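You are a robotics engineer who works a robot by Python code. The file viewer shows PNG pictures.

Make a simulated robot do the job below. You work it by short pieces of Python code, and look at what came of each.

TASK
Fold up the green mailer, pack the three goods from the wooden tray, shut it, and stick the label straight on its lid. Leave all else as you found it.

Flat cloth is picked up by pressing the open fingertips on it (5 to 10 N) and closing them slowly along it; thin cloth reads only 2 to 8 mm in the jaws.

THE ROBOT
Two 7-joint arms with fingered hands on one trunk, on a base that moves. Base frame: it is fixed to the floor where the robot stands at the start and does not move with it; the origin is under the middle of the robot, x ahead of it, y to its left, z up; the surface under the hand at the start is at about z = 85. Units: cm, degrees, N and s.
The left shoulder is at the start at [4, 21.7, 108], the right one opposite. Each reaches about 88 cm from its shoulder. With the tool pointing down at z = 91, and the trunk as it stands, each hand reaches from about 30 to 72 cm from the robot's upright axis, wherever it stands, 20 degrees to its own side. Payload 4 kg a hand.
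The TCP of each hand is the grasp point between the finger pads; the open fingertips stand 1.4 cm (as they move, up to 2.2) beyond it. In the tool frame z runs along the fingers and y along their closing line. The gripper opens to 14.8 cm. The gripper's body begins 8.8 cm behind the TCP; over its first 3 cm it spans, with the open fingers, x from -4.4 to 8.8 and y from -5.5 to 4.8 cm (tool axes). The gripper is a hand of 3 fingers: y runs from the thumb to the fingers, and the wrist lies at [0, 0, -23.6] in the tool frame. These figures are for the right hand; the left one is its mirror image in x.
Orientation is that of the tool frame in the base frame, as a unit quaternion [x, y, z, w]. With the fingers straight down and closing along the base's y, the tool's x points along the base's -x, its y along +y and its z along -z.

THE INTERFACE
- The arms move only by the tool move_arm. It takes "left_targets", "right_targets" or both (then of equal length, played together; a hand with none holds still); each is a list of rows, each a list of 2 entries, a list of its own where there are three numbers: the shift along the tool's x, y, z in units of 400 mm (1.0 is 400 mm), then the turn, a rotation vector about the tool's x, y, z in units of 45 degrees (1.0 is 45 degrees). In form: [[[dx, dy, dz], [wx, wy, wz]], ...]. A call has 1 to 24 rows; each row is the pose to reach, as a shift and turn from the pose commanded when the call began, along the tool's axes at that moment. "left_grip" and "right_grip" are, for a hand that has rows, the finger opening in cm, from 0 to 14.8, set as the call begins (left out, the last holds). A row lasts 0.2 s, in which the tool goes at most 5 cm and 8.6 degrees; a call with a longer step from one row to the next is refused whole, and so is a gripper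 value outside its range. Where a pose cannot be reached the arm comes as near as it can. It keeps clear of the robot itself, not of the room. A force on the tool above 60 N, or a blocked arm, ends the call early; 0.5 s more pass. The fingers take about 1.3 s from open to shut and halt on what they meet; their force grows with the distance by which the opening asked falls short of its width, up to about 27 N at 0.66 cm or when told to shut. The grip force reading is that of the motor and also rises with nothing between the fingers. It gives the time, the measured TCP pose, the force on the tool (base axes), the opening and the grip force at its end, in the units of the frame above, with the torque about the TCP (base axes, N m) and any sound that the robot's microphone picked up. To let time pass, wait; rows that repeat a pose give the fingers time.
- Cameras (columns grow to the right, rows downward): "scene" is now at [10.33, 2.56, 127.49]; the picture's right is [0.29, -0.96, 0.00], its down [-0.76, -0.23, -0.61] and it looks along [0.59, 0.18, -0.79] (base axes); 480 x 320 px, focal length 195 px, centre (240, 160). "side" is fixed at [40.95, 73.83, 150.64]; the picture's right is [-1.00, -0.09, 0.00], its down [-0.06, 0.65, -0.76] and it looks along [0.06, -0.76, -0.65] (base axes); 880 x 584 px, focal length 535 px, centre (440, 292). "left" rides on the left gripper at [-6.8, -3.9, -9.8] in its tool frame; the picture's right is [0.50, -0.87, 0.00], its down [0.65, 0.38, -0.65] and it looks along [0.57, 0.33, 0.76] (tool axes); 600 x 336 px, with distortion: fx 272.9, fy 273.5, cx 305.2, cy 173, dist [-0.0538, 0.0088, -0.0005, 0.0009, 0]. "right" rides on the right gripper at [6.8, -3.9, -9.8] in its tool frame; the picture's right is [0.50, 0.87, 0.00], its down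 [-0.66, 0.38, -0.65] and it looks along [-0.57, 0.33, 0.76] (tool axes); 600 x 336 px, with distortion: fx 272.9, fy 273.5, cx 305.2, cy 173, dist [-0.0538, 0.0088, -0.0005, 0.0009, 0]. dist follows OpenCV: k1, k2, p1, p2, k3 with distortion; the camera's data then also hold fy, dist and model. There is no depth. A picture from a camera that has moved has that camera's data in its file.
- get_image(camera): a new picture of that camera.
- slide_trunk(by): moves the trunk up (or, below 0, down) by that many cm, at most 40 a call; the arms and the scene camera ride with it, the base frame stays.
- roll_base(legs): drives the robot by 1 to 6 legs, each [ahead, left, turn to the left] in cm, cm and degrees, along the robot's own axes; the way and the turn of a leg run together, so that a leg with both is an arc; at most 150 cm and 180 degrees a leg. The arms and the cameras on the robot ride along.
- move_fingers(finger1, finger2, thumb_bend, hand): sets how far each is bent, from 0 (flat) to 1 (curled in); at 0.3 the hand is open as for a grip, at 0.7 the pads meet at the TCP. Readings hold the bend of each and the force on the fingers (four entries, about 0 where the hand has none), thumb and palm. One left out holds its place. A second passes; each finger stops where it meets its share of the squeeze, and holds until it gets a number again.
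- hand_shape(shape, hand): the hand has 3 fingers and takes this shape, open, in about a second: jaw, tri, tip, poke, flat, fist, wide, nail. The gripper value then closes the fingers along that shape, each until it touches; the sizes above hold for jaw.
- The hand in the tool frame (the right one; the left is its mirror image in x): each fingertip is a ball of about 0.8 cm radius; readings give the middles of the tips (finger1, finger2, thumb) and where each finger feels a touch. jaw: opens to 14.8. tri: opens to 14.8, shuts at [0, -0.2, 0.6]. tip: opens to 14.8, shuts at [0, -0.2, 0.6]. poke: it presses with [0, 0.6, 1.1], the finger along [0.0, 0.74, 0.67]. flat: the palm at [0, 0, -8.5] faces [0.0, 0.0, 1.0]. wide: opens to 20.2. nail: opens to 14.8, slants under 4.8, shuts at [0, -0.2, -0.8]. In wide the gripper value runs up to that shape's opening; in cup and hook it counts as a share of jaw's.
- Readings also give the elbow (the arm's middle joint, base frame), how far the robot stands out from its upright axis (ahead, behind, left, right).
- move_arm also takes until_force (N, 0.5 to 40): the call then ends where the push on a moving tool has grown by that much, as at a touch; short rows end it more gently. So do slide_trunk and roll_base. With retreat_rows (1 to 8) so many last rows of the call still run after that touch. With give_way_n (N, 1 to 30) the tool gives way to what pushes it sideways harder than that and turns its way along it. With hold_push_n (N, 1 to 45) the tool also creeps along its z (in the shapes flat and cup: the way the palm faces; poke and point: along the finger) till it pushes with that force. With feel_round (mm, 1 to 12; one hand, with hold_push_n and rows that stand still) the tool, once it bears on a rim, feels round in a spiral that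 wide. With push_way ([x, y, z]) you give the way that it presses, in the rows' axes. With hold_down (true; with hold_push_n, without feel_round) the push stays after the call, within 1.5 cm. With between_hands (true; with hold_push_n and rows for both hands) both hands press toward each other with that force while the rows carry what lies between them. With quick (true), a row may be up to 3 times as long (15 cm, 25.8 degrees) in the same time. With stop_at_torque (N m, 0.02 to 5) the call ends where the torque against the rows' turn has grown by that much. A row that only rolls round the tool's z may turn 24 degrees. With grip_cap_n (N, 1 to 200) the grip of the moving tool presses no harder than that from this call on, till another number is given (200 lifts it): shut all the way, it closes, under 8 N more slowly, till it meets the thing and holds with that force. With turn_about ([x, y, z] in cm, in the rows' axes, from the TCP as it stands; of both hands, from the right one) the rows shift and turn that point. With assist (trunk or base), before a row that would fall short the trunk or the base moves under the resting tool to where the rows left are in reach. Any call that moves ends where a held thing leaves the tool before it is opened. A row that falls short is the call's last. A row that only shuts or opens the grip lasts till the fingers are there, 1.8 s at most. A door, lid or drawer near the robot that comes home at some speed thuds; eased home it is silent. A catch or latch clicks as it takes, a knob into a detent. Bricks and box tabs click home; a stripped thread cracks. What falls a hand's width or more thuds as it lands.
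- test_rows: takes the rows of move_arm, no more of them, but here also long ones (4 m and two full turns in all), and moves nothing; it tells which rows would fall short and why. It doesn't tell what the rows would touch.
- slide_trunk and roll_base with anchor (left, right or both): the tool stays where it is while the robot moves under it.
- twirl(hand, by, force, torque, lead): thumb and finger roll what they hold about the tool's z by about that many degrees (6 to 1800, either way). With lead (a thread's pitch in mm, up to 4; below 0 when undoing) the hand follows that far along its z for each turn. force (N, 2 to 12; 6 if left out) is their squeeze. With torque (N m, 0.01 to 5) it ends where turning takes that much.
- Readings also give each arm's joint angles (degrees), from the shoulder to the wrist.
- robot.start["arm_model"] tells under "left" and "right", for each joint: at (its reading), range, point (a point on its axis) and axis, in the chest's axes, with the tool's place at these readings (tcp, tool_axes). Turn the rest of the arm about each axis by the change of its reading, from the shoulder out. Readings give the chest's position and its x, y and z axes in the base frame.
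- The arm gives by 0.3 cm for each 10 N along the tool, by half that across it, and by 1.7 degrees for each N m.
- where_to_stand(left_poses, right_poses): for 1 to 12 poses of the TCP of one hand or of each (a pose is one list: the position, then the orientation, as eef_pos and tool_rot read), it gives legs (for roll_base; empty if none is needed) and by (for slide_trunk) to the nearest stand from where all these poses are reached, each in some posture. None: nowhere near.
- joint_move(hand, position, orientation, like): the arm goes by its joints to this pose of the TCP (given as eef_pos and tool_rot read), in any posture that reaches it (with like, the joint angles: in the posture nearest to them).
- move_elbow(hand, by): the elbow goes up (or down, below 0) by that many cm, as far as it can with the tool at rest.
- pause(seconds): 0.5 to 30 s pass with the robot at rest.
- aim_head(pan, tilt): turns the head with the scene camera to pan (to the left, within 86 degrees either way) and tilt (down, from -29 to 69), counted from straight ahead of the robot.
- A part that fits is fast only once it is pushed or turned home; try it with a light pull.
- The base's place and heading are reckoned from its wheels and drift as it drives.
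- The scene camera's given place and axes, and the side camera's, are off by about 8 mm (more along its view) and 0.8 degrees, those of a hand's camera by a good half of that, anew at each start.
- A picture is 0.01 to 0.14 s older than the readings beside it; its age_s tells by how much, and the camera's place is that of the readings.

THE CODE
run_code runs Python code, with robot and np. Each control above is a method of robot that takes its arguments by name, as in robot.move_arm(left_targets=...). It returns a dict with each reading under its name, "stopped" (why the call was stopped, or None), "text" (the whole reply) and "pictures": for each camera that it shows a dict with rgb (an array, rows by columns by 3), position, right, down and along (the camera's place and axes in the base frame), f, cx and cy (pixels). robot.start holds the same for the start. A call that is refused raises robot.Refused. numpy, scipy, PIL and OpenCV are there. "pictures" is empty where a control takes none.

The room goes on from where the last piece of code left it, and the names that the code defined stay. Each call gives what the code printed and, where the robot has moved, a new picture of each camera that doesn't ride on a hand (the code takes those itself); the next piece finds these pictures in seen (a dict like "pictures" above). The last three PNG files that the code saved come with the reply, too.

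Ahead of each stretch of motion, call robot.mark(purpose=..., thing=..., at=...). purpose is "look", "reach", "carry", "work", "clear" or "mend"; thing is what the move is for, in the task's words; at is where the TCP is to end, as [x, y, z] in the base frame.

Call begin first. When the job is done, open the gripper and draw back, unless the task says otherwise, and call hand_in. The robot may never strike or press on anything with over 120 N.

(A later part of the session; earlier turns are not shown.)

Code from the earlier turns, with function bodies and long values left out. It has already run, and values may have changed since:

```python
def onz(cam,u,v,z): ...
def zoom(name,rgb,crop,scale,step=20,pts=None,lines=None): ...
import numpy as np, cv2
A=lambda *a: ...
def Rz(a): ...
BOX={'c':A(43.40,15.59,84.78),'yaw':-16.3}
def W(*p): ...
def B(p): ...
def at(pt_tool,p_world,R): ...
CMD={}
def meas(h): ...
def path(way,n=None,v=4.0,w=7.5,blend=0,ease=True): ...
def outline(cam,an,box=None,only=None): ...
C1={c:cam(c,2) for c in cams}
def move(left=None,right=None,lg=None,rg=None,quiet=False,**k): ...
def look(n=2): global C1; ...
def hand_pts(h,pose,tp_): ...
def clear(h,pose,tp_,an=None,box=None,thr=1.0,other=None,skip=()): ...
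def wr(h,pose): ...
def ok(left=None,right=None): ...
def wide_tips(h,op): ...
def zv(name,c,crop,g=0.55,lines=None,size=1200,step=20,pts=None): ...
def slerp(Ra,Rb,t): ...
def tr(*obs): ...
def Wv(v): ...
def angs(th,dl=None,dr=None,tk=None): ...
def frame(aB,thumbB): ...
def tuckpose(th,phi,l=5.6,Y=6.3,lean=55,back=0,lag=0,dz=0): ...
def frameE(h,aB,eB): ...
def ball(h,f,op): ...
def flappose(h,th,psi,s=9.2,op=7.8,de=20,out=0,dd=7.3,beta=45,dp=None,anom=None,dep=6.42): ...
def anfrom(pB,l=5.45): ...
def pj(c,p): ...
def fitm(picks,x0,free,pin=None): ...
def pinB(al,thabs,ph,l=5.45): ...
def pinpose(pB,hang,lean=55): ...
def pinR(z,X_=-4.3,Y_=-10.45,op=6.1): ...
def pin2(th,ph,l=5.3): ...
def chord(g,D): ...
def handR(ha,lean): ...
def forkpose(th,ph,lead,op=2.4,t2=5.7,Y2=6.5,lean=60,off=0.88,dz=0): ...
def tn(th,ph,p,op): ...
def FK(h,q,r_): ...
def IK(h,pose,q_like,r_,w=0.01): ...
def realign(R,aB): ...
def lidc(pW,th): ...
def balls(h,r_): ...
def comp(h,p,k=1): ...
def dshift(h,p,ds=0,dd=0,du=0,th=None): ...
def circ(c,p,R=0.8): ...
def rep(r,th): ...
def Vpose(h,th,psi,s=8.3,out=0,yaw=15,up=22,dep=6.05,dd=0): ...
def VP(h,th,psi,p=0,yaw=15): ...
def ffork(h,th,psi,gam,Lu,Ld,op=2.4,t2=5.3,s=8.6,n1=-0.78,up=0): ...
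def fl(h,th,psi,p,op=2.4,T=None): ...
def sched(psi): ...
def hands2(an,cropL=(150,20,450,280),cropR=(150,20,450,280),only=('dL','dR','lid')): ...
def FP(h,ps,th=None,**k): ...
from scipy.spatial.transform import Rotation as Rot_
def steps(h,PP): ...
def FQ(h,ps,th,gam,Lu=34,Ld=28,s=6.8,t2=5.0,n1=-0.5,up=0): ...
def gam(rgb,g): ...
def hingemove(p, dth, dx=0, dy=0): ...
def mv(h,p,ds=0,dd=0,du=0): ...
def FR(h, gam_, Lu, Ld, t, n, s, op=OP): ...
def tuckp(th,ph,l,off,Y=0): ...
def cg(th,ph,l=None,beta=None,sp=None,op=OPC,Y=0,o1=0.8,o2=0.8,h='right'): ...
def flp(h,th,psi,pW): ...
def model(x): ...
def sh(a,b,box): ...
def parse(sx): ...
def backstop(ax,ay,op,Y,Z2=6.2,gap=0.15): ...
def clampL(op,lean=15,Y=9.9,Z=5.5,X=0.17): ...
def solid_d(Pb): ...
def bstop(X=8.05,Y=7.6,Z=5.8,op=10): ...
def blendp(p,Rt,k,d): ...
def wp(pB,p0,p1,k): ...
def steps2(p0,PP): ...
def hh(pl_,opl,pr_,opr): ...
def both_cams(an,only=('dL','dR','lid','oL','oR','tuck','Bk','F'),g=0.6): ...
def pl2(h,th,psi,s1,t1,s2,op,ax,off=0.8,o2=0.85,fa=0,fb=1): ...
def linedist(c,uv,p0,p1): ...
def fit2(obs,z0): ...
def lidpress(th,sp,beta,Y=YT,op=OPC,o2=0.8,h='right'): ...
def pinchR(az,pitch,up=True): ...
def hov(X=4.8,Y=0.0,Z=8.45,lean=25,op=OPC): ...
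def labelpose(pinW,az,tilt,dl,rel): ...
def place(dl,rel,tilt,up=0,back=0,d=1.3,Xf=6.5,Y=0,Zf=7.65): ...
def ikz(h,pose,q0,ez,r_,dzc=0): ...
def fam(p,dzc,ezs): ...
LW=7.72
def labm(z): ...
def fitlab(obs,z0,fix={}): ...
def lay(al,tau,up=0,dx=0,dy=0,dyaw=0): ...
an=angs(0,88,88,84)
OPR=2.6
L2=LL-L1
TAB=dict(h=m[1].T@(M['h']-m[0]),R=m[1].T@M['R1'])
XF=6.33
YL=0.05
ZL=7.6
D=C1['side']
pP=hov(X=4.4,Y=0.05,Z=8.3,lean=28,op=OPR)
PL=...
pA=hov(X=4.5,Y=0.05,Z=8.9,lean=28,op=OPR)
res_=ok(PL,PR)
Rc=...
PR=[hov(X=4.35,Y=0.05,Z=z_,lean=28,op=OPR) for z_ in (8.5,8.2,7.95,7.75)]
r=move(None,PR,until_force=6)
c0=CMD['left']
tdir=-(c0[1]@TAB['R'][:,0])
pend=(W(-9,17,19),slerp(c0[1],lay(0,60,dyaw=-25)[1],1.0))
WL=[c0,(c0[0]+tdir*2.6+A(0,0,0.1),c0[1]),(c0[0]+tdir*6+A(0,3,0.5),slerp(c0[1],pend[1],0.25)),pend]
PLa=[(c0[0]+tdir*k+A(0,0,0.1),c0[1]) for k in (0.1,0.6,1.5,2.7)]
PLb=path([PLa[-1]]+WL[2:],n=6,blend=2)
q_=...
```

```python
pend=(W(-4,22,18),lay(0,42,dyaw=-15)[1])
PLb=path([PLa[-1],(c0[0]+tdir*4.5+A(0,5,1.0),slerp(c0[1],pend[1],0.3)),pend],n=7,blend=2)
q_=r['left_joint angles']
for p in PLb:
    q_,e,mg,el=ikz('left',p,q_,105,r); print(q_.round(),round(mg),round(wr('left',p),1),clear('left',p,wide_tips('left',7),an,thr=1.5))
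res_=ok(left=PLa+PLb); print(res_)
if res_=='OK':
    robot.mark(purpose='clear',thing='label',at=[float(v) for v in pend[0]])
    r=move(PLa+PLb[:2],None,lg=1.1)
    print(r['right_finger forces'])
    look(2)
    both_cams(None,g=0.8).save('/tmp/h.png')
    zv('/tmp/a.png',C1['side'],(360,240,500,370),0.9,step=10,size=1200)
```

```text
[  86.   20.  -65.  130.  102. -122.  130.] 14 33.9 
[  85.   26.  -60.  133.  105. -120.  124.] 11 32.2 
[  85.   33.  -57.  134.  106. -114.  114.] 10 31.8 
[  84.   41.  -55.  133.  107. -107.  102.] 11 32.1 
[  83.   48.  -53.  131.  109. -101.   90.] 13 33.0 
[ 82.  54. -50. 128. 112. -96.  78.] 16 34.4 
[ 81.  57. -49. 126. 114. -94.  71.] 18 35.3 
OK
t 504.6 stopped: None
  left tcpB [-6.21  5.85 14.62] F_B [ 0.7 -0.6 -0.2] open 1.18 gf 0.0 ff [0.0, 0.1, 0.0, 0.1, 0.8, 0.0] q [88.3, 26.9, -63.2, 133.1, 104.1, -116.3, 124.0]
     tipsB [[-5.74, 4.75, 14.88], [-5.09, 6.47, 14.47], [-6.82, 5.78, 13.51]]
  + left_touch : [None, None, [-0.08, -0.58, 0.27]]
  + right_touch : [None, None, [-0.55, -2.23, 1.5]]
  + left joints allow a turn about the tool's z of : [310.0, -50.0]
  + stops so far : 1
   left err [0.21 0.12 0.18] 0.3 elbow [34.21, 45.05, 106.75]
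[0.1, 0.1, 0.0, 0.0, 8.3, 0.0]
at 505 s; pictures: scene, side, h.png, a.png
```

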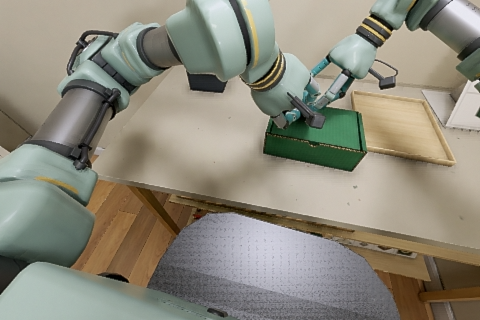

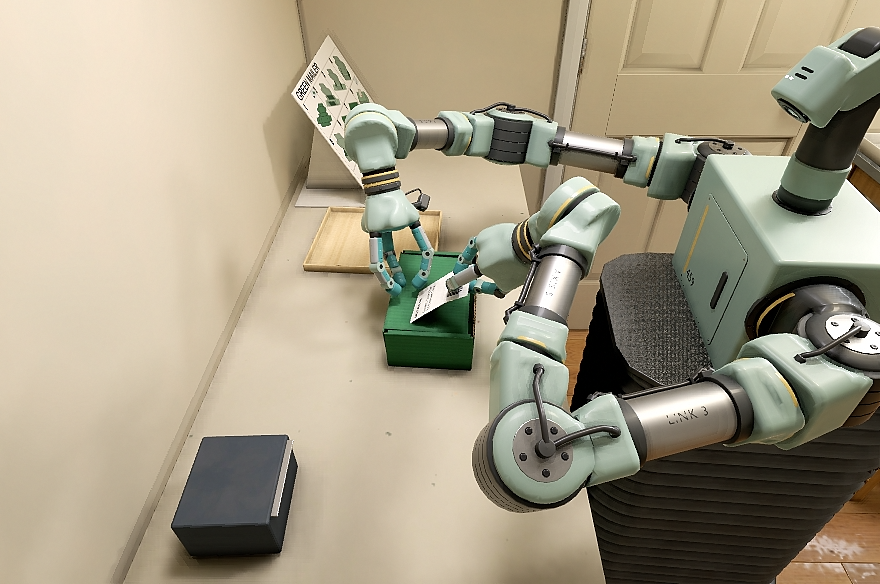

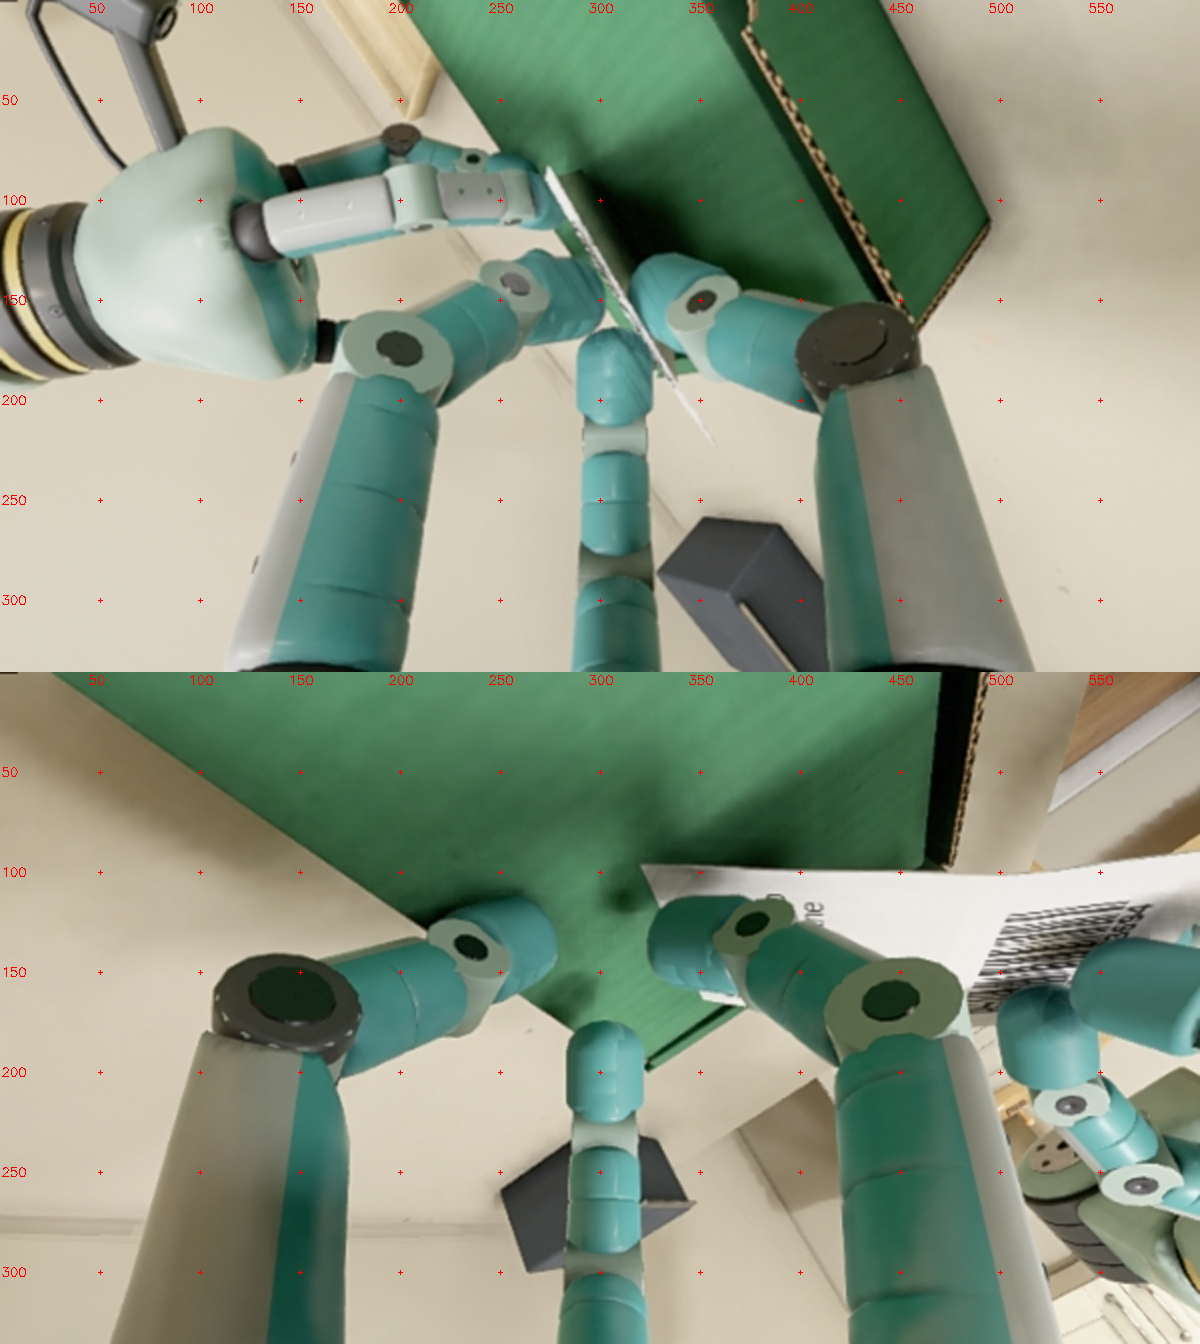

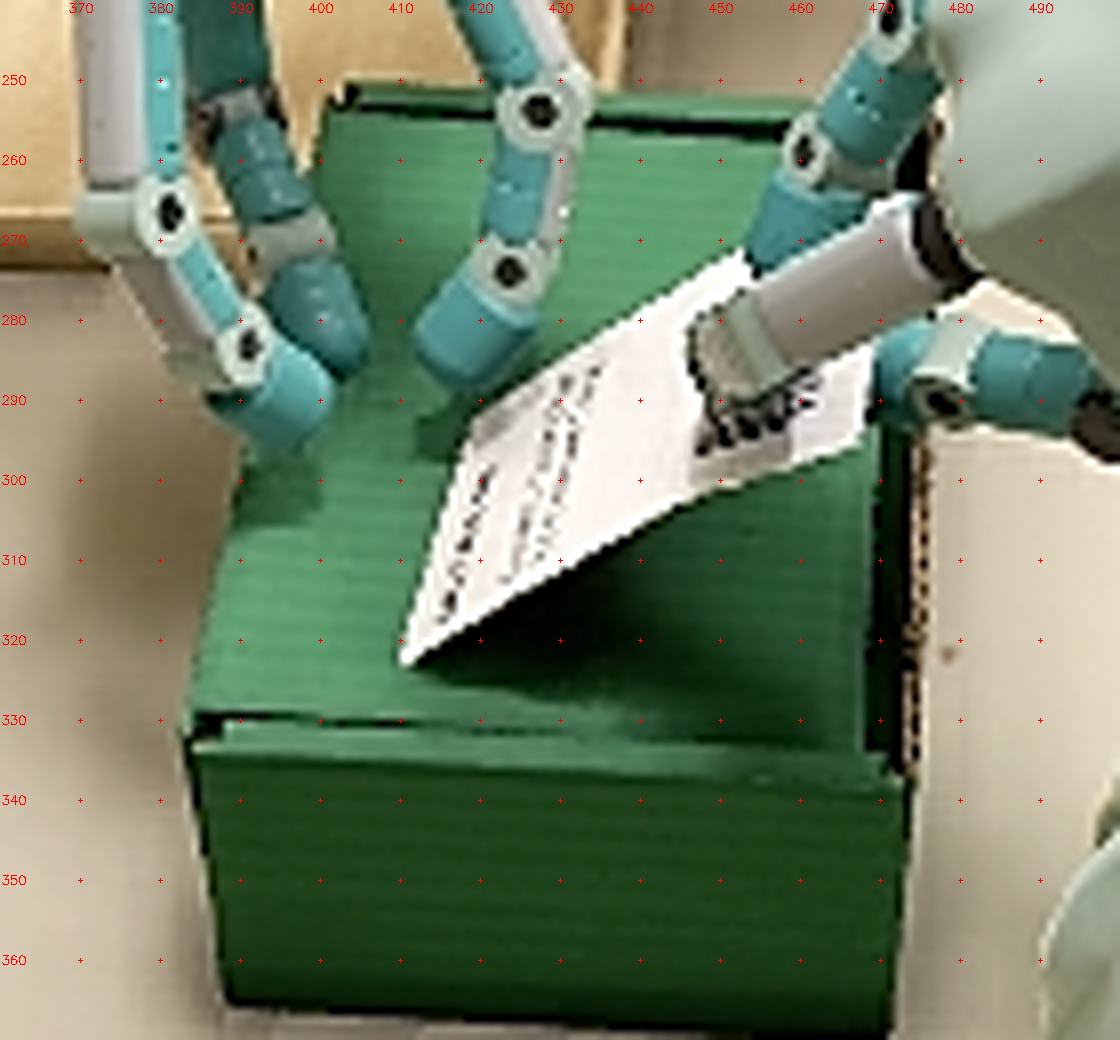

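```python
Rc=C1['right']; D=C1['side']; S=C1['scene']; Lc=C1['left']
picks=[(D,'btopL',(383,332.3)),(D,'bbotL',(388.3,365.5)),(D,'ftopL',(474.5,337.5)),(D,'fbotL',(471,370.5)),(D,'btopR',(401,251)),(S,'fbotR',(351.5,172)),(S,'ftopR',(367,152.5)),(Lc,'fbotL',(495,110)),(Lc,'ftopL',(459,165))]
x=fitm(picks,[47.3,4.8,0,0,0,84,88,87],[0,1,2])
for uv in ((25,0),(120,65),(212,128),(468,5),(462,95)): print(B(onz(Rc,*uv,92.5)).round(2))
obs=[(D,'fL',(410,323)),(D,'fR',(419,292)),(D,'hL',(445,303.5)),(D,'nL',(467.5,295)),(Rc,'fR',(320,96)),(Rc,'fL',(352,164)),(Lc,'nR',(273,83)),(Lc,'nL',(358,222)),(Lc,'hR',(290,85))]
zl=fitlab(obs,[41.5,10,100,-5,40,0,0,3.85],fix={7:3.85}); M=labm(zl); print({k:B(M[k]).round(2).tolist() for k in ('n','h','f','fL','fR')})
print(r['text'])
```

```text
x [47.48  4.86  0.57  0.    0.   84.   88.   87.  ] res [0.11, 0.07, -0.13, -0.02, -0.19, 0.06, 0.1, -0.18, 0.12, -0.07, -0.24, -0.09, -0.46, 0.04, 0.07, -0.4, -0.17, -0.33]
[ 5.87 -8.14  7.5 ]
[ 5.83 -5.73  7.5 ]
[ 5.78 -1.63  7.5 ]
[-6.69  1.47  7.5 ]
[-6.96  8.78  7.5 ]
lab [41.39 10.5  99.57 -6.09 38.34  0.74  0.3   3.85] res [-0.15, 0.09, 0.13, 0.13, 0.2, 0.26, -0.13, 0.08, 0.12, 0.04, -0.08, 0.12, 0.06, -0.15, -0.01, 0.23, -0.49, -0.28]
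{'n': [-7.39, 5.8, 14.57], 'h': [-4.38, 5.49, 12.19], 'f': [1.54, 4.88, 7.35], 'fL': [1.95, 8.72, 7.37], 'fR': [1.13, 1.04, 7.33]}
t: 504.6
left_eef_pos: [42.57, 10.54, 99.62]
left_tool_rot: [0.734, 0.569, 0.117, 0.352]
left_ft_force: [0.7, -0.6, -0.2]
left_moment: [0.01, -0.01, -0.01]
left_opening: 1.18
left_gripper_force: 0.0
left_shape: wide
left_bend: [0.69, 0.68, 0.66]
left_finger forces: [0.0, 0.1, 0.0, 0.1, 0.8, 0.0]
left_fingertips: [[-0.92, 0.63, 0.5], [0.96, 0.68, 0.51], [-0.01, -1.18, 0.48]]
left_touch: [-, -, [-0.08, -0.58, 0.27]]
left_joint angles: [88.3, 26.9, -63.2, 133.1, 104.1, -116.3, 124.0]
left_elbow: [34.21, 45.05, 106.75]
right_eef_pos: [52.33, 6.14, 95.01]
right_tool_rot: [-0.25, 0.938, 0.233, -0.06]
right_ft_force: [-1.5, -0.6, 8.1]
right_moment: [-0.05, -0.05, 0.0]
right_opening: 2.67
right_gripper_force: 0.0
right_shape: wide
right_bend: [0.64, 0.63, 0.63]
right_finger forces: [0.1, 0.1, 0.0, 0.0, 8.3, 0.0]
right_fingertips: [[1.83, 1.0, 0.47], [-1.79, 1.11, 0.59], [-0.01, -2.12, 0.51]]
right_touch: [-, -, [-0.55, -2.23, 1.5]]
right_joint angles: [93.1, 16.6, -75.1, 61.6, -108.4, 119.0, 69.6]
right_elbow: [35.87, -20.13, 108.95]
left joints allow a turn about the tool's z of: [310.0, -50.0]
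trunk travel left (down, up): [-23.2, 27.4]
robot x, y, heading: [-3.53, 9.35, -0.5]
stands out: [66.7, 27.6, 43.0, 37.0]
chest position: [-3.16, 9.17, 106.24]
chest axes: [[1.0, -0.003, -0.0039], [0.003, 1.0, -0.0001], [0.0039, 0.0001, 1.0]]
head pan, tilt: [16.7, 52.0]
stops so far: 1
at 505 s; pictures: none, as the robot has not moved
```

```python
import inspect
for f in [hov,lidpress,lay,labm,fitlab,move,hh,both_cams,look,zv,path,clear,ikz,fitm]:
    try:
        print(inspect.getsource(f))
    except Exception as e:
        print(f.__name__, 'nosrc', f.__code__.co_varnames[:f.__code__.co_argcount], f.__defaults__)
print(BOX, XF,YL,ZL,L2)
print(meas('left'),meas('right'))
```

```text
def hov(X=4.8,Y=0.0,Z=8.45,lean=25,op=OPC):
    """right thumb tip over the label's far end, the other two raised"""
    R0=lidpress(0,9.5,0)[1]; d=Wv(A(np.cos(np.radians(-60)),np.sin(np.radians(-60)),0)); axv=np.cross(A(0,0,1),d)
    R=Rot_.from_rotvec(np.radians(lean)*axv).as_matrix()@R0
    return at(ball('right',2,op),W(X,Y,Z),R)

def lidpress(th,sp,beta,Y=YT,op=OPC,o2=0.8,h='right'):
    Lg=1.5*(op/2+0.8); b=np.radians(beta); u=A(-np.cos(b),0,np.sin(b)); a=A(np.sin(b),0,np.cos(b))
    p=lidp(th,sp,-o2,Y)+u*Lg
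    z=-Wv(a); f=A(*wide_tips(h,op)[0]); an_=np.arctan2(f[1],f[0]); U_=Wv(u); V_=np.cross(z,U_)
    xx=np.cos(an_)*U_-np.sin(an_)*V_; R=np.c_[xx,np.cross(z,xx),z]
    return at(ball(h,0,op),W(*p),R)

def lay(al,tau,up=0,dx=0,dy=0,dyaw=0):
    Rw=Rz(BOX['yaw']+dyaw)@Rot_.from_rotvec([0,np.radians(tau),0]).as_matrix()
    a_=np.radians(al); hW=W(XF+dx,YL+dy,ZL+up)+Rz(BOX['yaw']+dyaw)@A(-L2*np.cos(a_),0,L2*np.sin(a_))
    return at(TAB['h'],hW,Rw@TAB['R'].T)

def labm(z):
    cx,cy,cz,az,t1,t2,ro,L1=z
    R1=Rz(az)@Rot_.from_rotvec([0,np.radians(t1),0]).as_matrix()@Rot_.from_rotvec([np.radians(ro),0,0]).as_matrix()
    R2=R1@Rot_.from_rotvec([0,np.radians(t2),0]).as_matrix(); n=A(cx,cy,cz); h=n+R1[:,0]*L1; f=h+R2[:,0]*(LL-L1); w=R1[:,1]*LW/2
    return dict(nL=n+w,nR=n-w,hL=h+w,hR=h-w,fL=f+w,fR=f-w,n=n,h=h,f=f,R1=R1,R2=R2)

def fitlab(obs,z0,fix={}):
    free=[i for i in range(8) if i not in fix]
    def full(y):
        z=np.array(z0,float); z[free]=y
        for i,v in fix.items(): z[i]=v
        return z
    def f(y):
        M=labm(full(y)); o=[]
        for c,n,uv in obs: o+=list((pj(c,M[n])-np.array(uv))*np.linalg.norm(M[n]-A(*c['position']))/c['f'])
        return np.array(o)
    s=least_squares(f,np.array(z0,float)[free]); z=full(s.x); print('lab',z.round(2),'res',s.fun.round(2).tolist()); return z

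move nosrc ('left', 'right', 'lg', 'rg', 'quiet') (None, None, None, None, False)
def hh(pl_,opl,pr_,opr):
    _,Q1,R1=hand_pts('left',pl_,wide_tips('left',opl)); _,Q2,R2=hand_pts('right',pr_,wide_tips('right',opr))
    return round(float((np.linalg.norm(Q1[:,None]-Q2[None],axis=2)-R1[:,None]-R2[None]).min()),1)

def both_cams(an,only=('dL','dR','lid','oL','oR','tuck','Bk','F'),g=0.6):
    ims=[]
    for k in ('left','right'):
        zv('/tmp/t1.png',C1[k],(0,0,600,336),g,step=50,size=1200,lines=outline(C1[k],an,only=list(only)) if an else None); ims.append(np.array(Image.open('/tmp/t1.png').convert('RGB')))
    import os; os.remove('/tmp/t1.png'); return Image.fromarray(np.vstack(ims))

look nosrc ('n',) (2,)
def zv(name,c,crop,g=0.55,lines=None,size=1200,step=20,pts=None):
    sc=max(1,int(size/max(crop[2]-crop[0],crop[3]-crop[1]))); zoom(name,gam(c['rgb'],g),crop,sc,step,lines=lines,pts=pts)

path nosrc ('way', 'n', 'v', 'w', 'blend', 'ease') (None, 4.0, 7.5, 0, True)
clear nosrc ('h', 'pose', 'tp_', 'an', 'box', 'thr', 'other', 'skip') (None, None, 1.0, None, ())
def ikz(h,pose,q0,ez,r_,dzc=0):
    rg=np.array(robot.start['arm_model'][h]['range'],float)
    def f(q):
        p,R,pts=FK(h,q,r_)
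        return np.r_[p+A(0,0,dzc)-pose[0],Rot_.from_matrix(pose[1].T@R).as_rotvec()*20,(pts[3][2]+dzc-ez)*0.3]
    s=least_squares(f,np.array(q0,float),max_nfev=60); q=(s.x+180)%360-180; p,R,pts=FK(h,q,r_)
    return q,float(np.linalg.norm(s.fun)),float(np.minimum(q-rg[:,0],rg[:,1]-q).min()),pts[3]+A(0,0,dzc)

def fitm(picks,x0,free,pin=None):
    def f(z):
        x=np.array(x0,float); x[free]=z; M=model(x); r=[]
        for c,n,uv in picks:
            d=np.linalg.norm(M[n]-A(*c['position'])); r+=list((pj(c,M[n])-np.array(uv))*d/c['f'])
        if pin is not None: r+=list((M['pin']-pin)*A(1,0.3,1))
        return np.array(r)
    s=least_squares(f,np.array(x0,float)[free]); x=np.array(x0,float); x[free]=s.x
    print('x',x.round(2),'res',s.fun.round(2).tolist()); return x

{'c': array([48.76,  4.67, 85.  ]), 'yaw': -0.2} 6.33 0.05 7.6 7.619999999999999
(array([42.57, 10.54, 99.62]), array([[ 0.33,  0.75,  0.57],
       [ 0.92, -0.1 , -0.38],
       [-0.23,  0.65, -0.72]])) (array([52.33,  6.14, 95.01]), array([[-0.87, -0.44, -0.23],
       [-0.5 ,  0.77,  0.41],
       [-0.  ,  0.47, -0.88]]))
at 505 s; pictures: none, as the robot has not moved
```

```python
look()
both_cams(None,g=0.8).save('/tmp/a.png')
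print(C1.keys())
zv('/tmp/b.png',C1['side'],(300,180,540,380),0.8,step=20,size=1200)
zv('/tmp/c.png',C1['scene'],(180,80,420,260),0.8,step=20,size=1200)
```

```text
dict_keys(['scene', 'side', 'left', 'right'])
at 505 s; pictures: a.png, b.png, c.png
```

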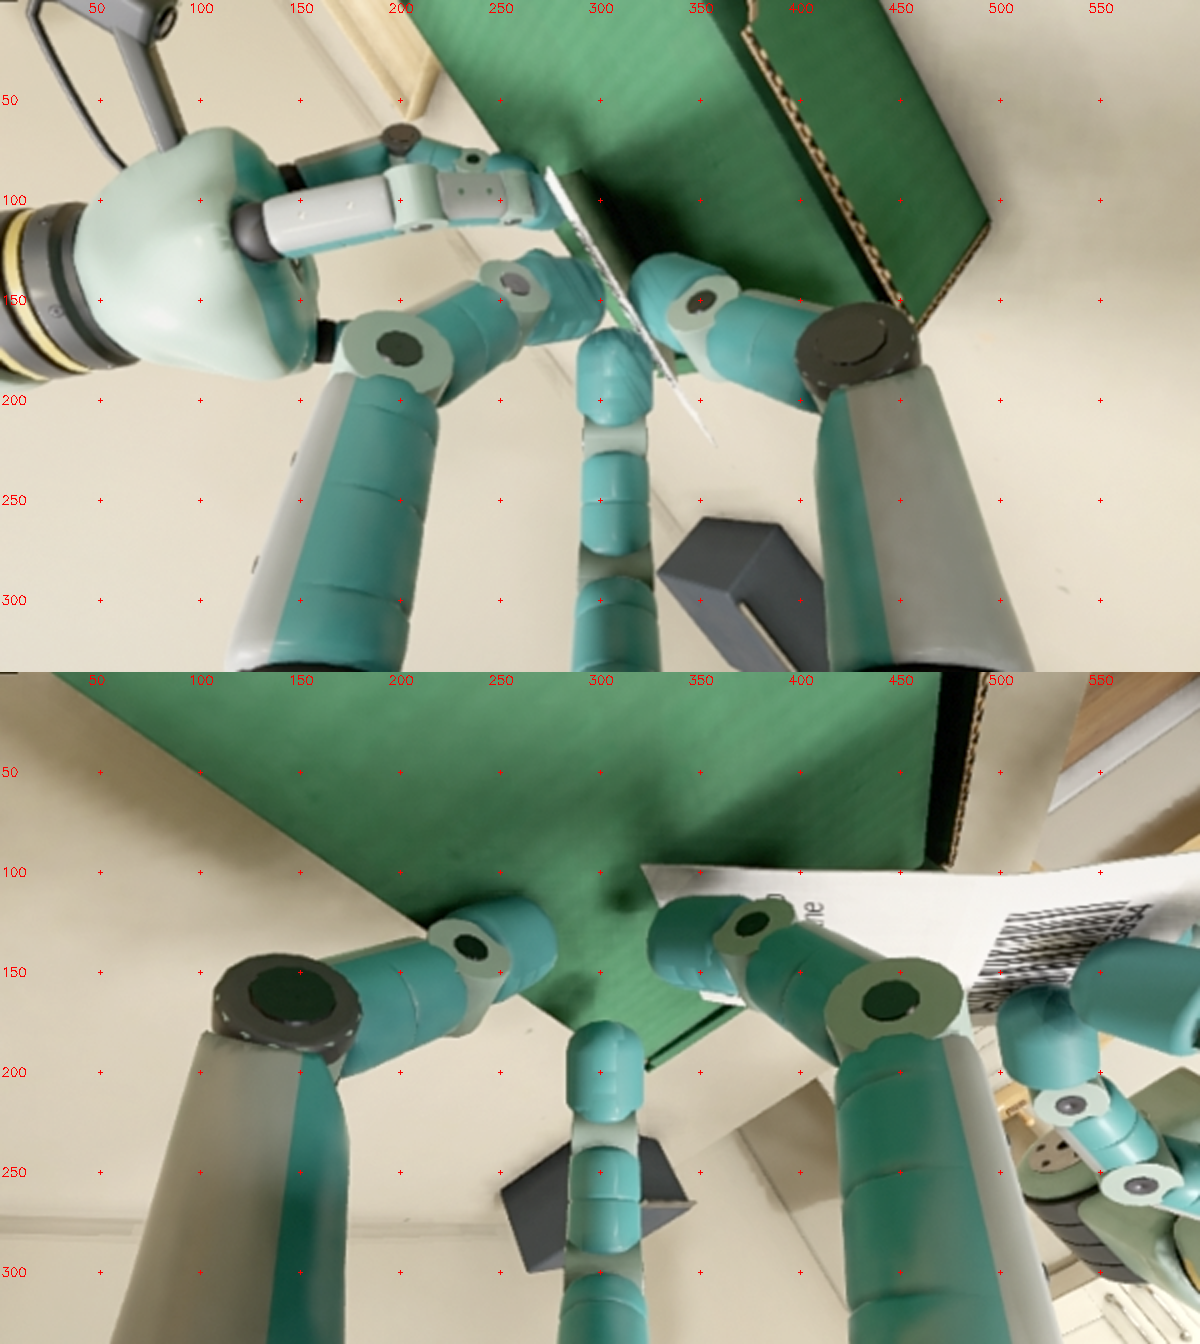

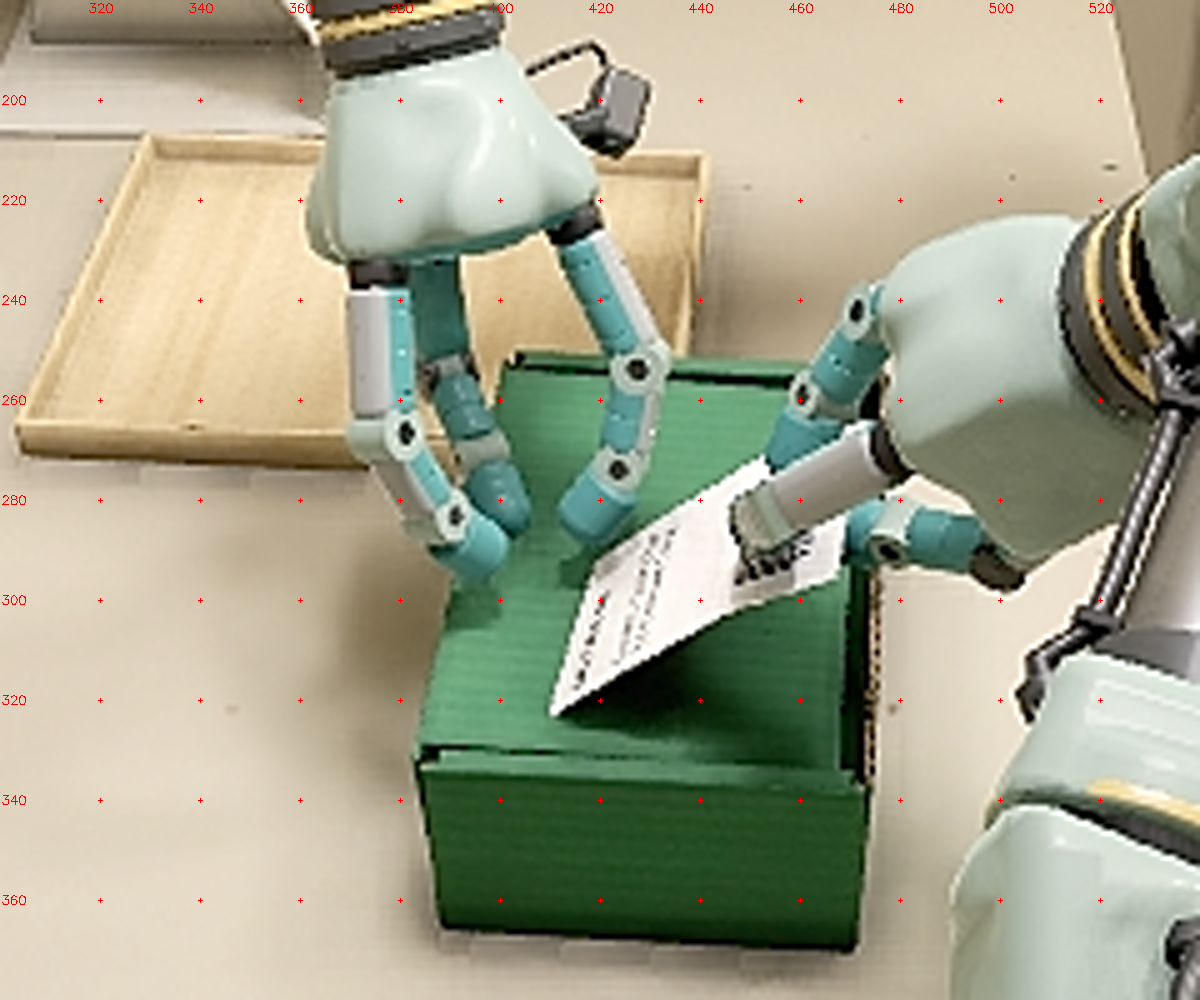

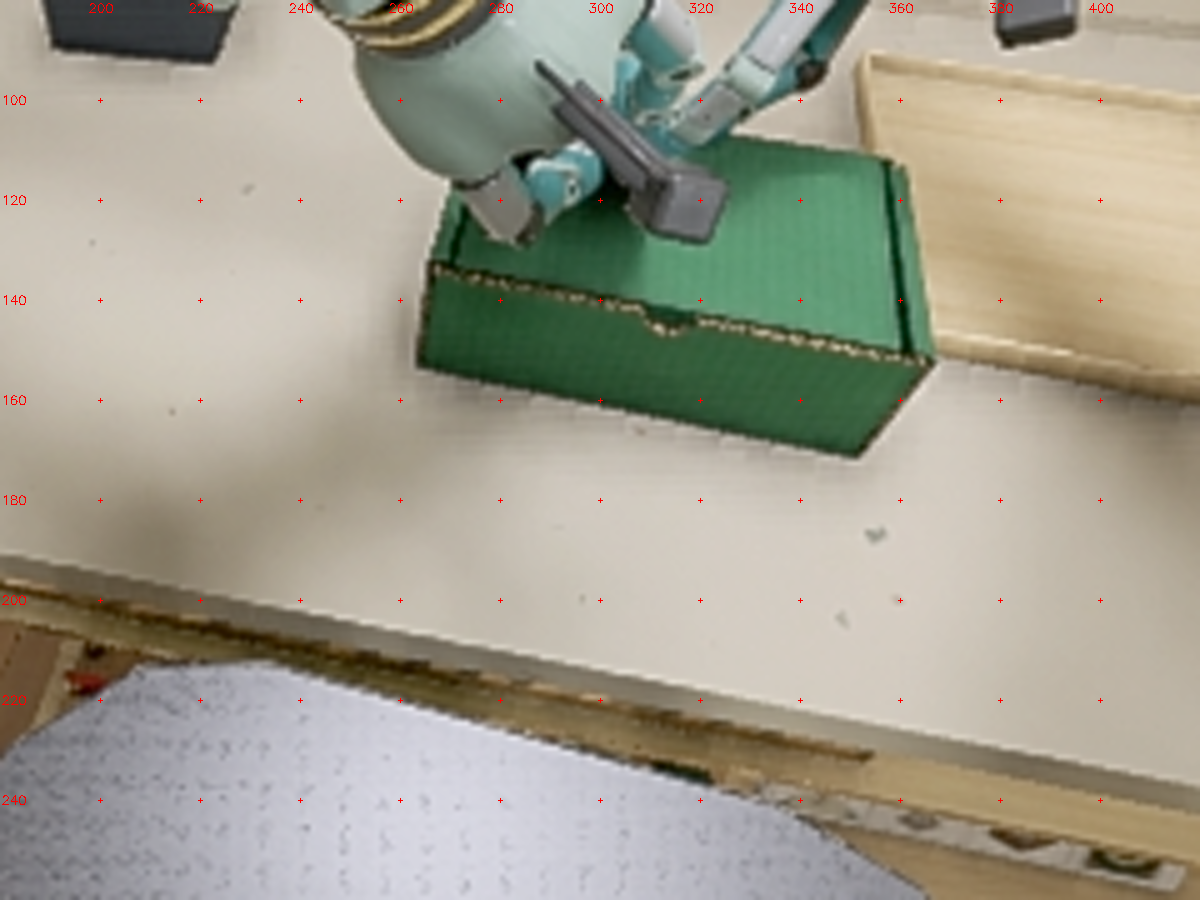

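```python
BOX_old=dict(BOX)
BOX['c']=A(47.55,4.86,85.0); BOX['yaw']=0.4
rc=C1['right']; lc=C1['left']; sc_=C1['side']
for nm,cam,pts,z in [('right rear edge',rc,[(30,0),(120,62),(212,128),(275,172),(322,199)],92.5),('right front wall',rc,[(490,0),(474,96)],92.45),('right lid front',rc,[(470,0),(462,92)],92.5),
   ('left front wall',lc,[(373,17),(410,83),(459,163)],92.45),('left lid front',lc,[(356,0),(400,80),(445,160)],92.5),('side',sc_,[(471.5,336.5),(383.6,332),(401.5,250.5)],92.45),('side bot',sc_,[(471.2,369.5),(388.2,365.2)],85),('scene',C1['scene'],[(266,132.2),(366.8,152),(361,113.3)],92.45)]:
    print(nm,[B(onz(cam,u,v,z)).round(2).tolist() for u,v in pts])
m=meas('left'); TAB0=dict(TAB); TABn=dict(h=m[1].T@(M['h']-m[0]),R=m[1].T@M['R1']); print(TABn)
print(Rot_.from_matrix(TAB0['R'].T@TABn['R']).as_rotvec()*57.3)
TAB=TABn
for al,tau,up in [(45,28,1.5),(40,28,1.0),(30,32,0),(15,40,0),(1,46,0)]:
    p=lay(al,tau,up); print(al,tau,p[0].round(1),round(wr('left',p),1),ok(left=[p]),ikz('left',p,[88,27,-63,133,104,-116,124],106,r))
def pressR(X,Y,Z,yaw=60,lean=0,op=0.0,ld=0):
    R0=lidpress(0,9.5,0)[1]; R=Rz(yaw)@R0
    d=Wv(A(np.cos(np.radians(ld)),np.sin(np.radians(ld)),0)); axv=np.cross(A(0,0,1),d)
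    R=Rot_.from_rotvec(np.radians(lean)*axv).as_matrix()@R
    return at(A(0,0,0.87),W(X,Y,Z),R)
for yaw in (0,30,60,-60):
  for lean,ld in ((0,0),(10,0),(12,-45)):
    p=pressR(2.6,0,8.35,yaw,lean,0,ld); print(yaw,lean,ld,round(wr('right',p),1),ok(right=[p]),hh(lay(1,46),0,p,0),hh(lay(1,46),2.0,p,0))
print(r['right_joint_angles'] if 'right_joint_angles' in r else list(r.keys()))
```

```text
right rear edge [[6.92, -8.33, 7.5], [6.89, -6.04, 7.5], [6.96, -1.88, 7.5], [7.01, 3.49, 7.5], [6.65, 10.29, 7.5]]
right front wall [[-6.76, 2.03, 7.45], [-6.77, 9.96, 7.45]]
right lid front [[-5.55, 1.14, 7.5], [-5.63, 8.29, 7.5]]
left front wall [[-6.9, 1.52, 7.45], [-6.88, 5.49, 7.45], [-7.17, 10.87, 7.45]]
left lid front [[-6.58, 0.29, 7.5], [-6.47, 5.08, 7.5], [-6.5, 10.48, 7.5]]
side [[-6.67, 10.75, 7.45], [6.94, 10.76, 7.45], [6.99, -10.91, 7.45]]
side bot [[-6.89, 10.8, 0.0], [6.69, 10.87, 0.0]]
scene [[-6.5, 10.92, 7.45], [-6.87, -11.03, 7.45], [6.5, -11.03, 7.45]]
{'h': array([ 0.82, -0.17,  2.95]), 'R': array([[ 0.32,  0.95, -0.04],
       [ 0.19, -0.02,  0.98],
       [ 0.93, -0.32, -0.19]])}
[ 1.41 -6.61 -0.72]
45 28 [ 46.2   5.1 101.5] 35.1 OK (array([  87.52,   15.52,  -66.86,  126.87,   92.16, -126.36,  132.65]), 8.769270672591026e-12, 17.125405121678682, array([ 36.44,  37.63, 106.  ]))
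40 28 [ 45.8   5.1 100.6] 34.4 OK (array([  87.69,   15.97,  -69.07,  128.22,   90.76, -125.18,  133.99]), 8.28806211383355e-12, 15.78370249097884, array([ 36.39,  37.87, 106.  ]))
30 32 [45.2  5.1 98.6] 34.6 OK (array([  87.84,   16.67,  -71.02,  127.86,   91.81, -121.88,  134.37]), 1.4091241129102815e-12, 16.137955903999227, array([ 36.31,  38.27, 106.  ]))
15 40 [44.7  5.1 97.1] 36.3 OK (array([  87.77,   17.16,  -70.24,  124.23,   97.36, -118.13,  132.07]), 3.5123016870603834e-12, 19.768930638992856, array([ 36.24,  38.59, 106.  ]))
1 46 [44.7  5.1 95.4] 37.8 OK (array([  87.85,   17.92,  -71.37,  120.79,   99.85, -113.22,  128.74]), 2.678665710093736e-11, 23.205284740260936, array([ 36.13,  39.04, 106.  ]))
0 0 0 54.2 OK 0.2 0.3
0 10 0 58.1 OK 0.8 0.7
0 12 -45 56.5 OK 0.4 0.5
30 0 0 54.2 OK 0.0 -0.4
30 10 0 58.1 OK 0.9 0.6
30 12 -45 56.5 OK 0.9 0.3
60 0 0 54.2 OK 0.8 0.4
60 10 0 58.1 OK 1.6 1.0
60 12 -45 56.5 OK 1.6 1.2
-60 0 0 54.2 OK -2.5 -2.5
-60 10 0 58.1 OK -0.8 -0.8
-60 12 -45 56.5 OK 0.2 0.2
['stopped', 'text', 't', 'left_eef_pos', 'left_tool_rot', 'left_ft_force', 'left_moment', 'left_opening', 'left_gripper_force', 'left_shape', 'left_bend', 'left_finger forces', 'left_fingertips', 'left_touch', 'left_joint angles', 'left_elbow', 'right_eef_pos', 'right_tool_rot', 'right_ft_force', 'right_moment', 'right_opening', 'right_gripper_force', 'right_shape', 'right_bend', 'right_finger forces', 'right_fingertips', 'right_touch', 'right_joint angles', 'right_elbow', "left joints allow a turn about the tool's z of", 'trunk travel left (down, up)', 'robot x, y, heading', 'stands out', 'chest position', 'chest axes', 'head pan, tilt', 'stops so far', 'pictures']
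at 505 s; pictures: scene, side
```

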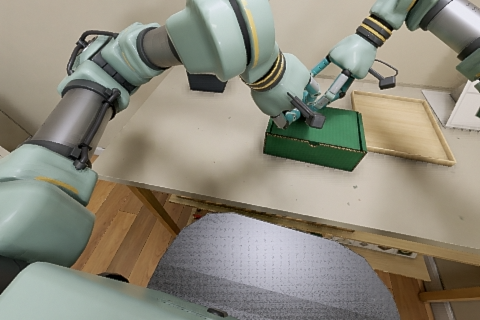

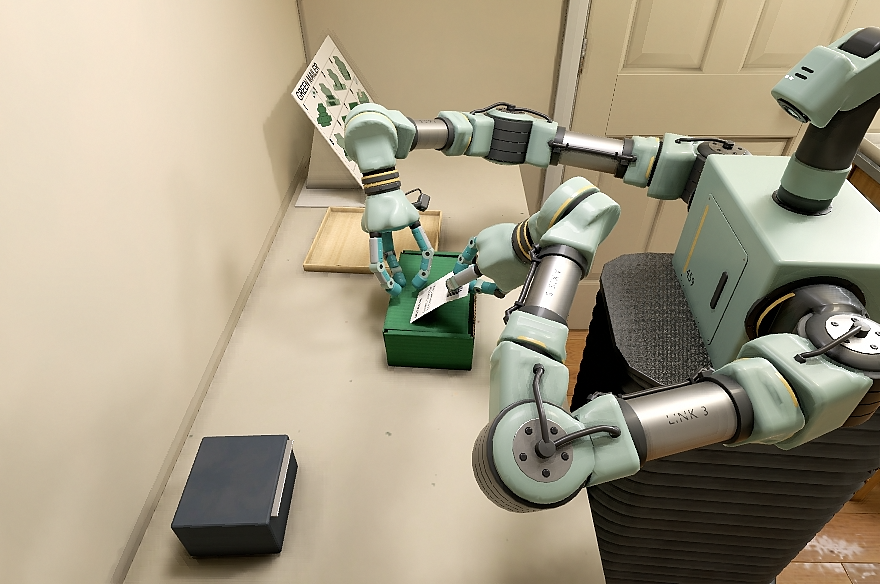

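```python
def camfrom(h,pose):
    c=dict(C1[h]); m=meas(h); Rr=pose[1]@m[1].T
    c['position']=list(pose[0]+Rr@(A(*c['position'])-m[0]))
    for k in ('right','down','along'): c[k]=list(Rr@A(*c[k]))
    return c
def labpts(al,tau,up):
    a_=np.radians(al); f=A(XF,YL,ZL+up); h_=f+A(-L2*np.cos(a_),0,L2*np.sin(a_)); w=A(0,LW/2,0)
    return dict(fL=W(*(f+w)),fR=W(*(f-w)),hL=W(*(h_+w)),hR=W(*(h_-w)))
print(r['right_joint angles'], r['right_fingertips'], r['right_bend'], r['right_finger forces'])
for yaw in (30,45,60):
  for X,Y,Z in ((6,-1,14.5),(7,2,14.5),(6,3,15),(7,4,15)):
    p=pressR(X,Y,Z,yaw,12,0,-45); c=camfrom('right',p)
    print(yaw,(X,Y,Z),round(wr('right',p),1),ok(right=[p]),hh(lay(45,28,1.5),0,p,0),{k:pj(c,v).round().tolist() for k,v in labpts(45,28,1.5).items()})
p=hov(6,-1,14.5,28,2.6); c=camfrom('right',p); print({k:pj(c,v).round().tolist() for k,v in labpts(45,28,1.5).items()})
for yaw in (30,45,60):
    print(ikz('right',pressR(2.6,0,8.35,yaw,12,0,-45),r['right_joint angles'],r['right_elbow'][2],r))
```

```text
[93.1, 16.6, -75.1, 61.6, -108.4, 119.0, 69.6] [[1.83, 1.0, 0.47], [-1.79, 1.11, 0.59], [-0.01, -2.12, 0.51]] [0.64, 0.63, 0.63] [0.1, 0.1, 0.0, 0.0, 8.3, 0.0]
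30 (6, -1, 14.5) 61.0 OK 3.4 {'fL': [290.0, 152.0], 'fR': [287.0, 50.0], 'hL': [383.0, 203.0], 'hR': [424.0, 101.0]}
30 (7, 2, 14.5) 62.6 OK 3.5 {'fL': [304.0, 119.0], 'fR': [306.0, -14.0], 'hL': [412.0, 171.0], 'hR': [478.0, 29.0]}
30 (6, 3, 15) 62.0 OK 2.6 {'fL': [288.0, 103.0], 'fR': [283.0, -42.0], 'hL': [397.0, 154.0], 'hR': [457.0, -6.0]}
30 (7, 4, 15) 63.2 OK 3.4 {'fL': [303.0, 88.0], 'fR': [305.0, -71.0], 'hL': [420.0, 138.0], 'hR': [498.0, -41.0]}
45 (6, -1, 14.5) 61.0 OK 4.1 {'fL': [276.0, 147.0], 'fR': [305.0, 47.0], 'hL': [359.0, 214.0], 'hR': [428.0, 129.0]}
45 (7, 2, 14.5) 62.6 OK 4.1 {'fL': [300.0, 118.0], 'fR': [342.0, -9.0], 'hL': [395.0, 190.0], 'hR': [492.0, 78.0]}
45 (6, 3, 15) 62.0 OK 3.1 {'fL': [288.0, 98.0], 'fR': [328.0, -43.0], 'hL': [386.0, 171.0], 'hR': [484.0, 42.0]}
45 (7, 4, 15) 63.2 OK 4.0 {'fL': [307.0, 88.0], 'fR': [357.0, -62.0], 'hL': [410.0, 161.0], 'hR': [525.0, 23.0]}
60 (6, -1, 14.5) 61.0 OK 3.7 {'fL': [264.0, 139.0], 'fR': [323.0, 49.0], 'hL': [334.0, 221.0], 'hR': [423.0, 155.0]}
60 (7, 2, 14.5) 62.6 OK 4.8 {'fL': [296.0, 116.0], 'fR': [374.0, 7.0], 'hL': [374.0, 204.0], 'hR': [489.0, 122.0]}
60 (6, 3, 15) 62.0 OK 3.7 {'fL': [290.0, 94.0], 'fR': [370.0, -29.0], 'hL': [371.0, 185.0], 'hR': [492.0, 90.0]}
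60 (7, 4, 15) 63.2 OK 4.6 {'fL': [311.0, 89.0], 'fR': [401.0, -38.0], 'hL': [395.0, 181.0], 'hR': [527.0, 82.0]}
{'fL': [275.0, 121.0], 'fR': [195.0, 41.0], 'hL': [381.0, 128.0], 'hR': [342.0, 20.0]}
(array([  92.82,   14.08,  -72.83,   70.11, -130.54,  133.26,   39.62]), 3.679513526027347e-14, 30.74292983998123, array([ 36.35, -18.9 , 108.95]))
(array([  92.82,   14.08,  -72.83,   70.1 , -130.55,  133.26,   24.62]), 1.5171361567652016e-12, 30.74122832678961, array([ 36.35, -18.9 , 108.95]))
(array([  92.82,   14.08,  -72.83,   70.09, -130.55,  133.26,    9.61]), 1.6700594915842627e-10, 30.739371770816888, array([ 36.35, -18.9 , 108.95]))
at 505 s; pictures: scene, side
```

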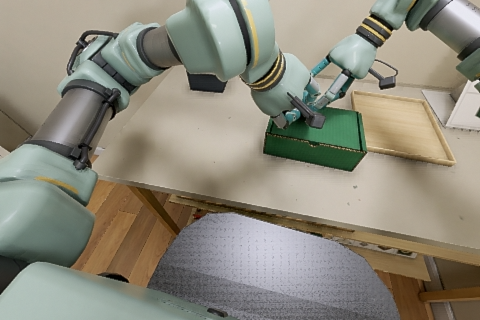

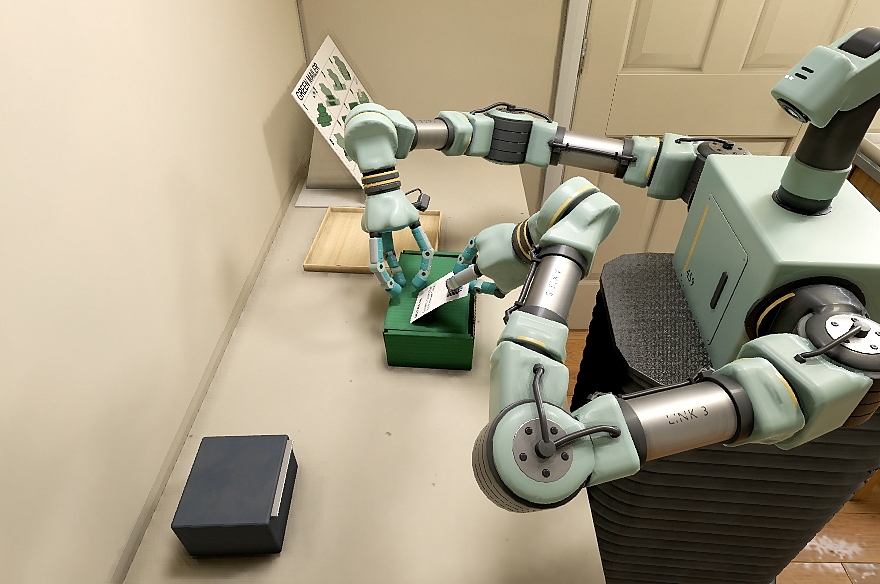

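```python
m=meas('left'); print(CMD['left'][0],m[0])
p1=(CMD['left'][0]+A(0.1,-0.1,0.3),CMD['left'][1])
robot.mark(purpose='mend',thing='label',at=p1[0].round(1).tolist())
r=move(left=[CMD['left'],p1],lg=0,grip_cap_n=6)
print(r['left_opening'],r['left_finger forces'],r['left_fingertips'],r['left_ft_force'],r['right_ft_force'])
look(); both_cams(None,g=0.8).save('/tmp/a.png')
```

```text
[42.36 10.42 99.44] [42.57 10.54 99.62]
t 506.0 stopped: None
  left tcpB [-5.03  5.58 14.78] F_B [-0.9  -0.59 -0.3 ] open 0.65 gf 6.4 ff [0.1, 0.0, 0.1, 0.1, 2.7, 0.1] q [88.7, 26.7, -63.2, 132.8, 104.3, -116.3, 124.1]
     tipsB [[-4.82, 4.84, 14.69], [-4.45, 5.91, 14.43], [-5.63, 5.41, 13.71]]
  + left_touch : [None, None, [0.03, -0.56, 0.42]]
  + right_touch : [None, None, [-0.42, -2.22, 1.49]]
  + left joints allow a turn about the tool's z of : [310.0, -50.0]
  + stops so far : 1
   left err [0.02 0.08 0.04] 0.3 elbow [34.1, 44.82, 106.69]
0.65 [0.1, 0.0, 0.1, 0.1, 2.7, 0.1] [[-0.58, 0.18, 0.47], [0.58, 0.17, 0.45], [-0.1, -1.13, 0.5]] [-0.9, -0.6, -0.3] [-1.1, -0.9, 8.1]
Traceback (most recent call last):
  File "code422", line 6, in <module>
    look(); both_cams(None,g=0.8).save('/tmp/a.png')
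    ~~~~^^
TypeError: 'dict' object is not callable
at 506 s; pictures: scene, side
```

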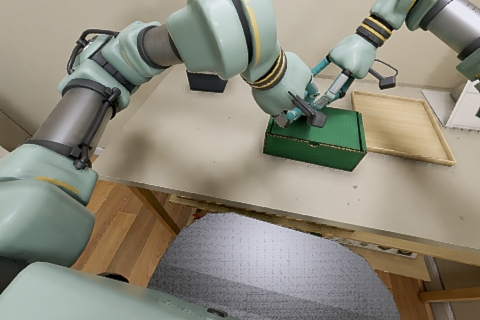

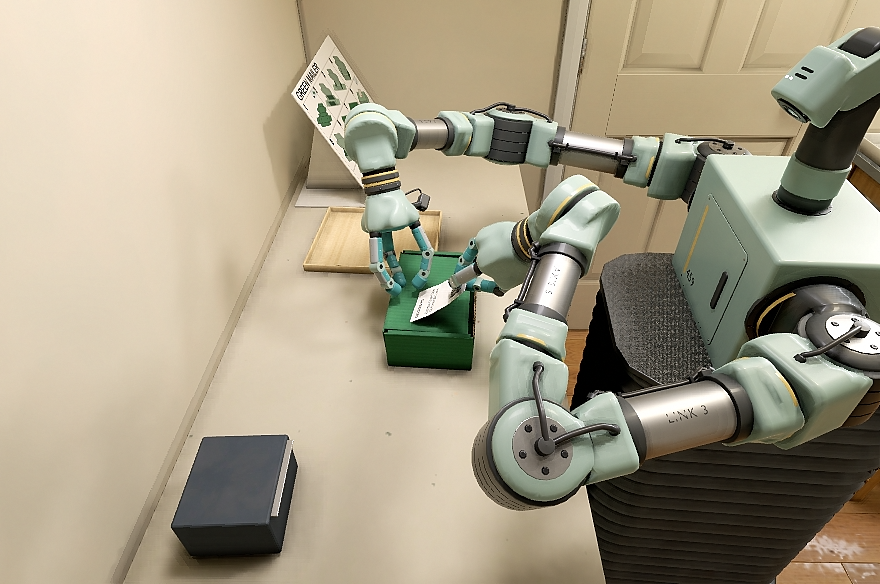

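```python
print(type(look))
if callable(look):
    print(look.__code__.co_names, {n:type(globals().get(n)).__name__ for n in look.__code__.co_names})
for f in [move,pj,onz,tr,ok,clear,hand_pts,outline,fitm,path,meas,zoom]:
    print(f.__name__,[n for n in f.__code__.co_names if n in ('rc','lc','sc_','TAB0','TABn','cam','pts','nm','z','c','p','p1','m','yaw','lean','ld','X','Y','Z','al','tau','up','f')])
```

```text
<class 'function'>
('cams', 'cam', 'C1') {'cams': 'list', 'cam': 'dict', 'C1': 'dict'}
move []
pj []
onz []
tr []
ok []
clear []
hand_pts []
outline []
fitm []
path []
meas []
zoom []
at 506 s; pictures: none, as the robot has not moved
```

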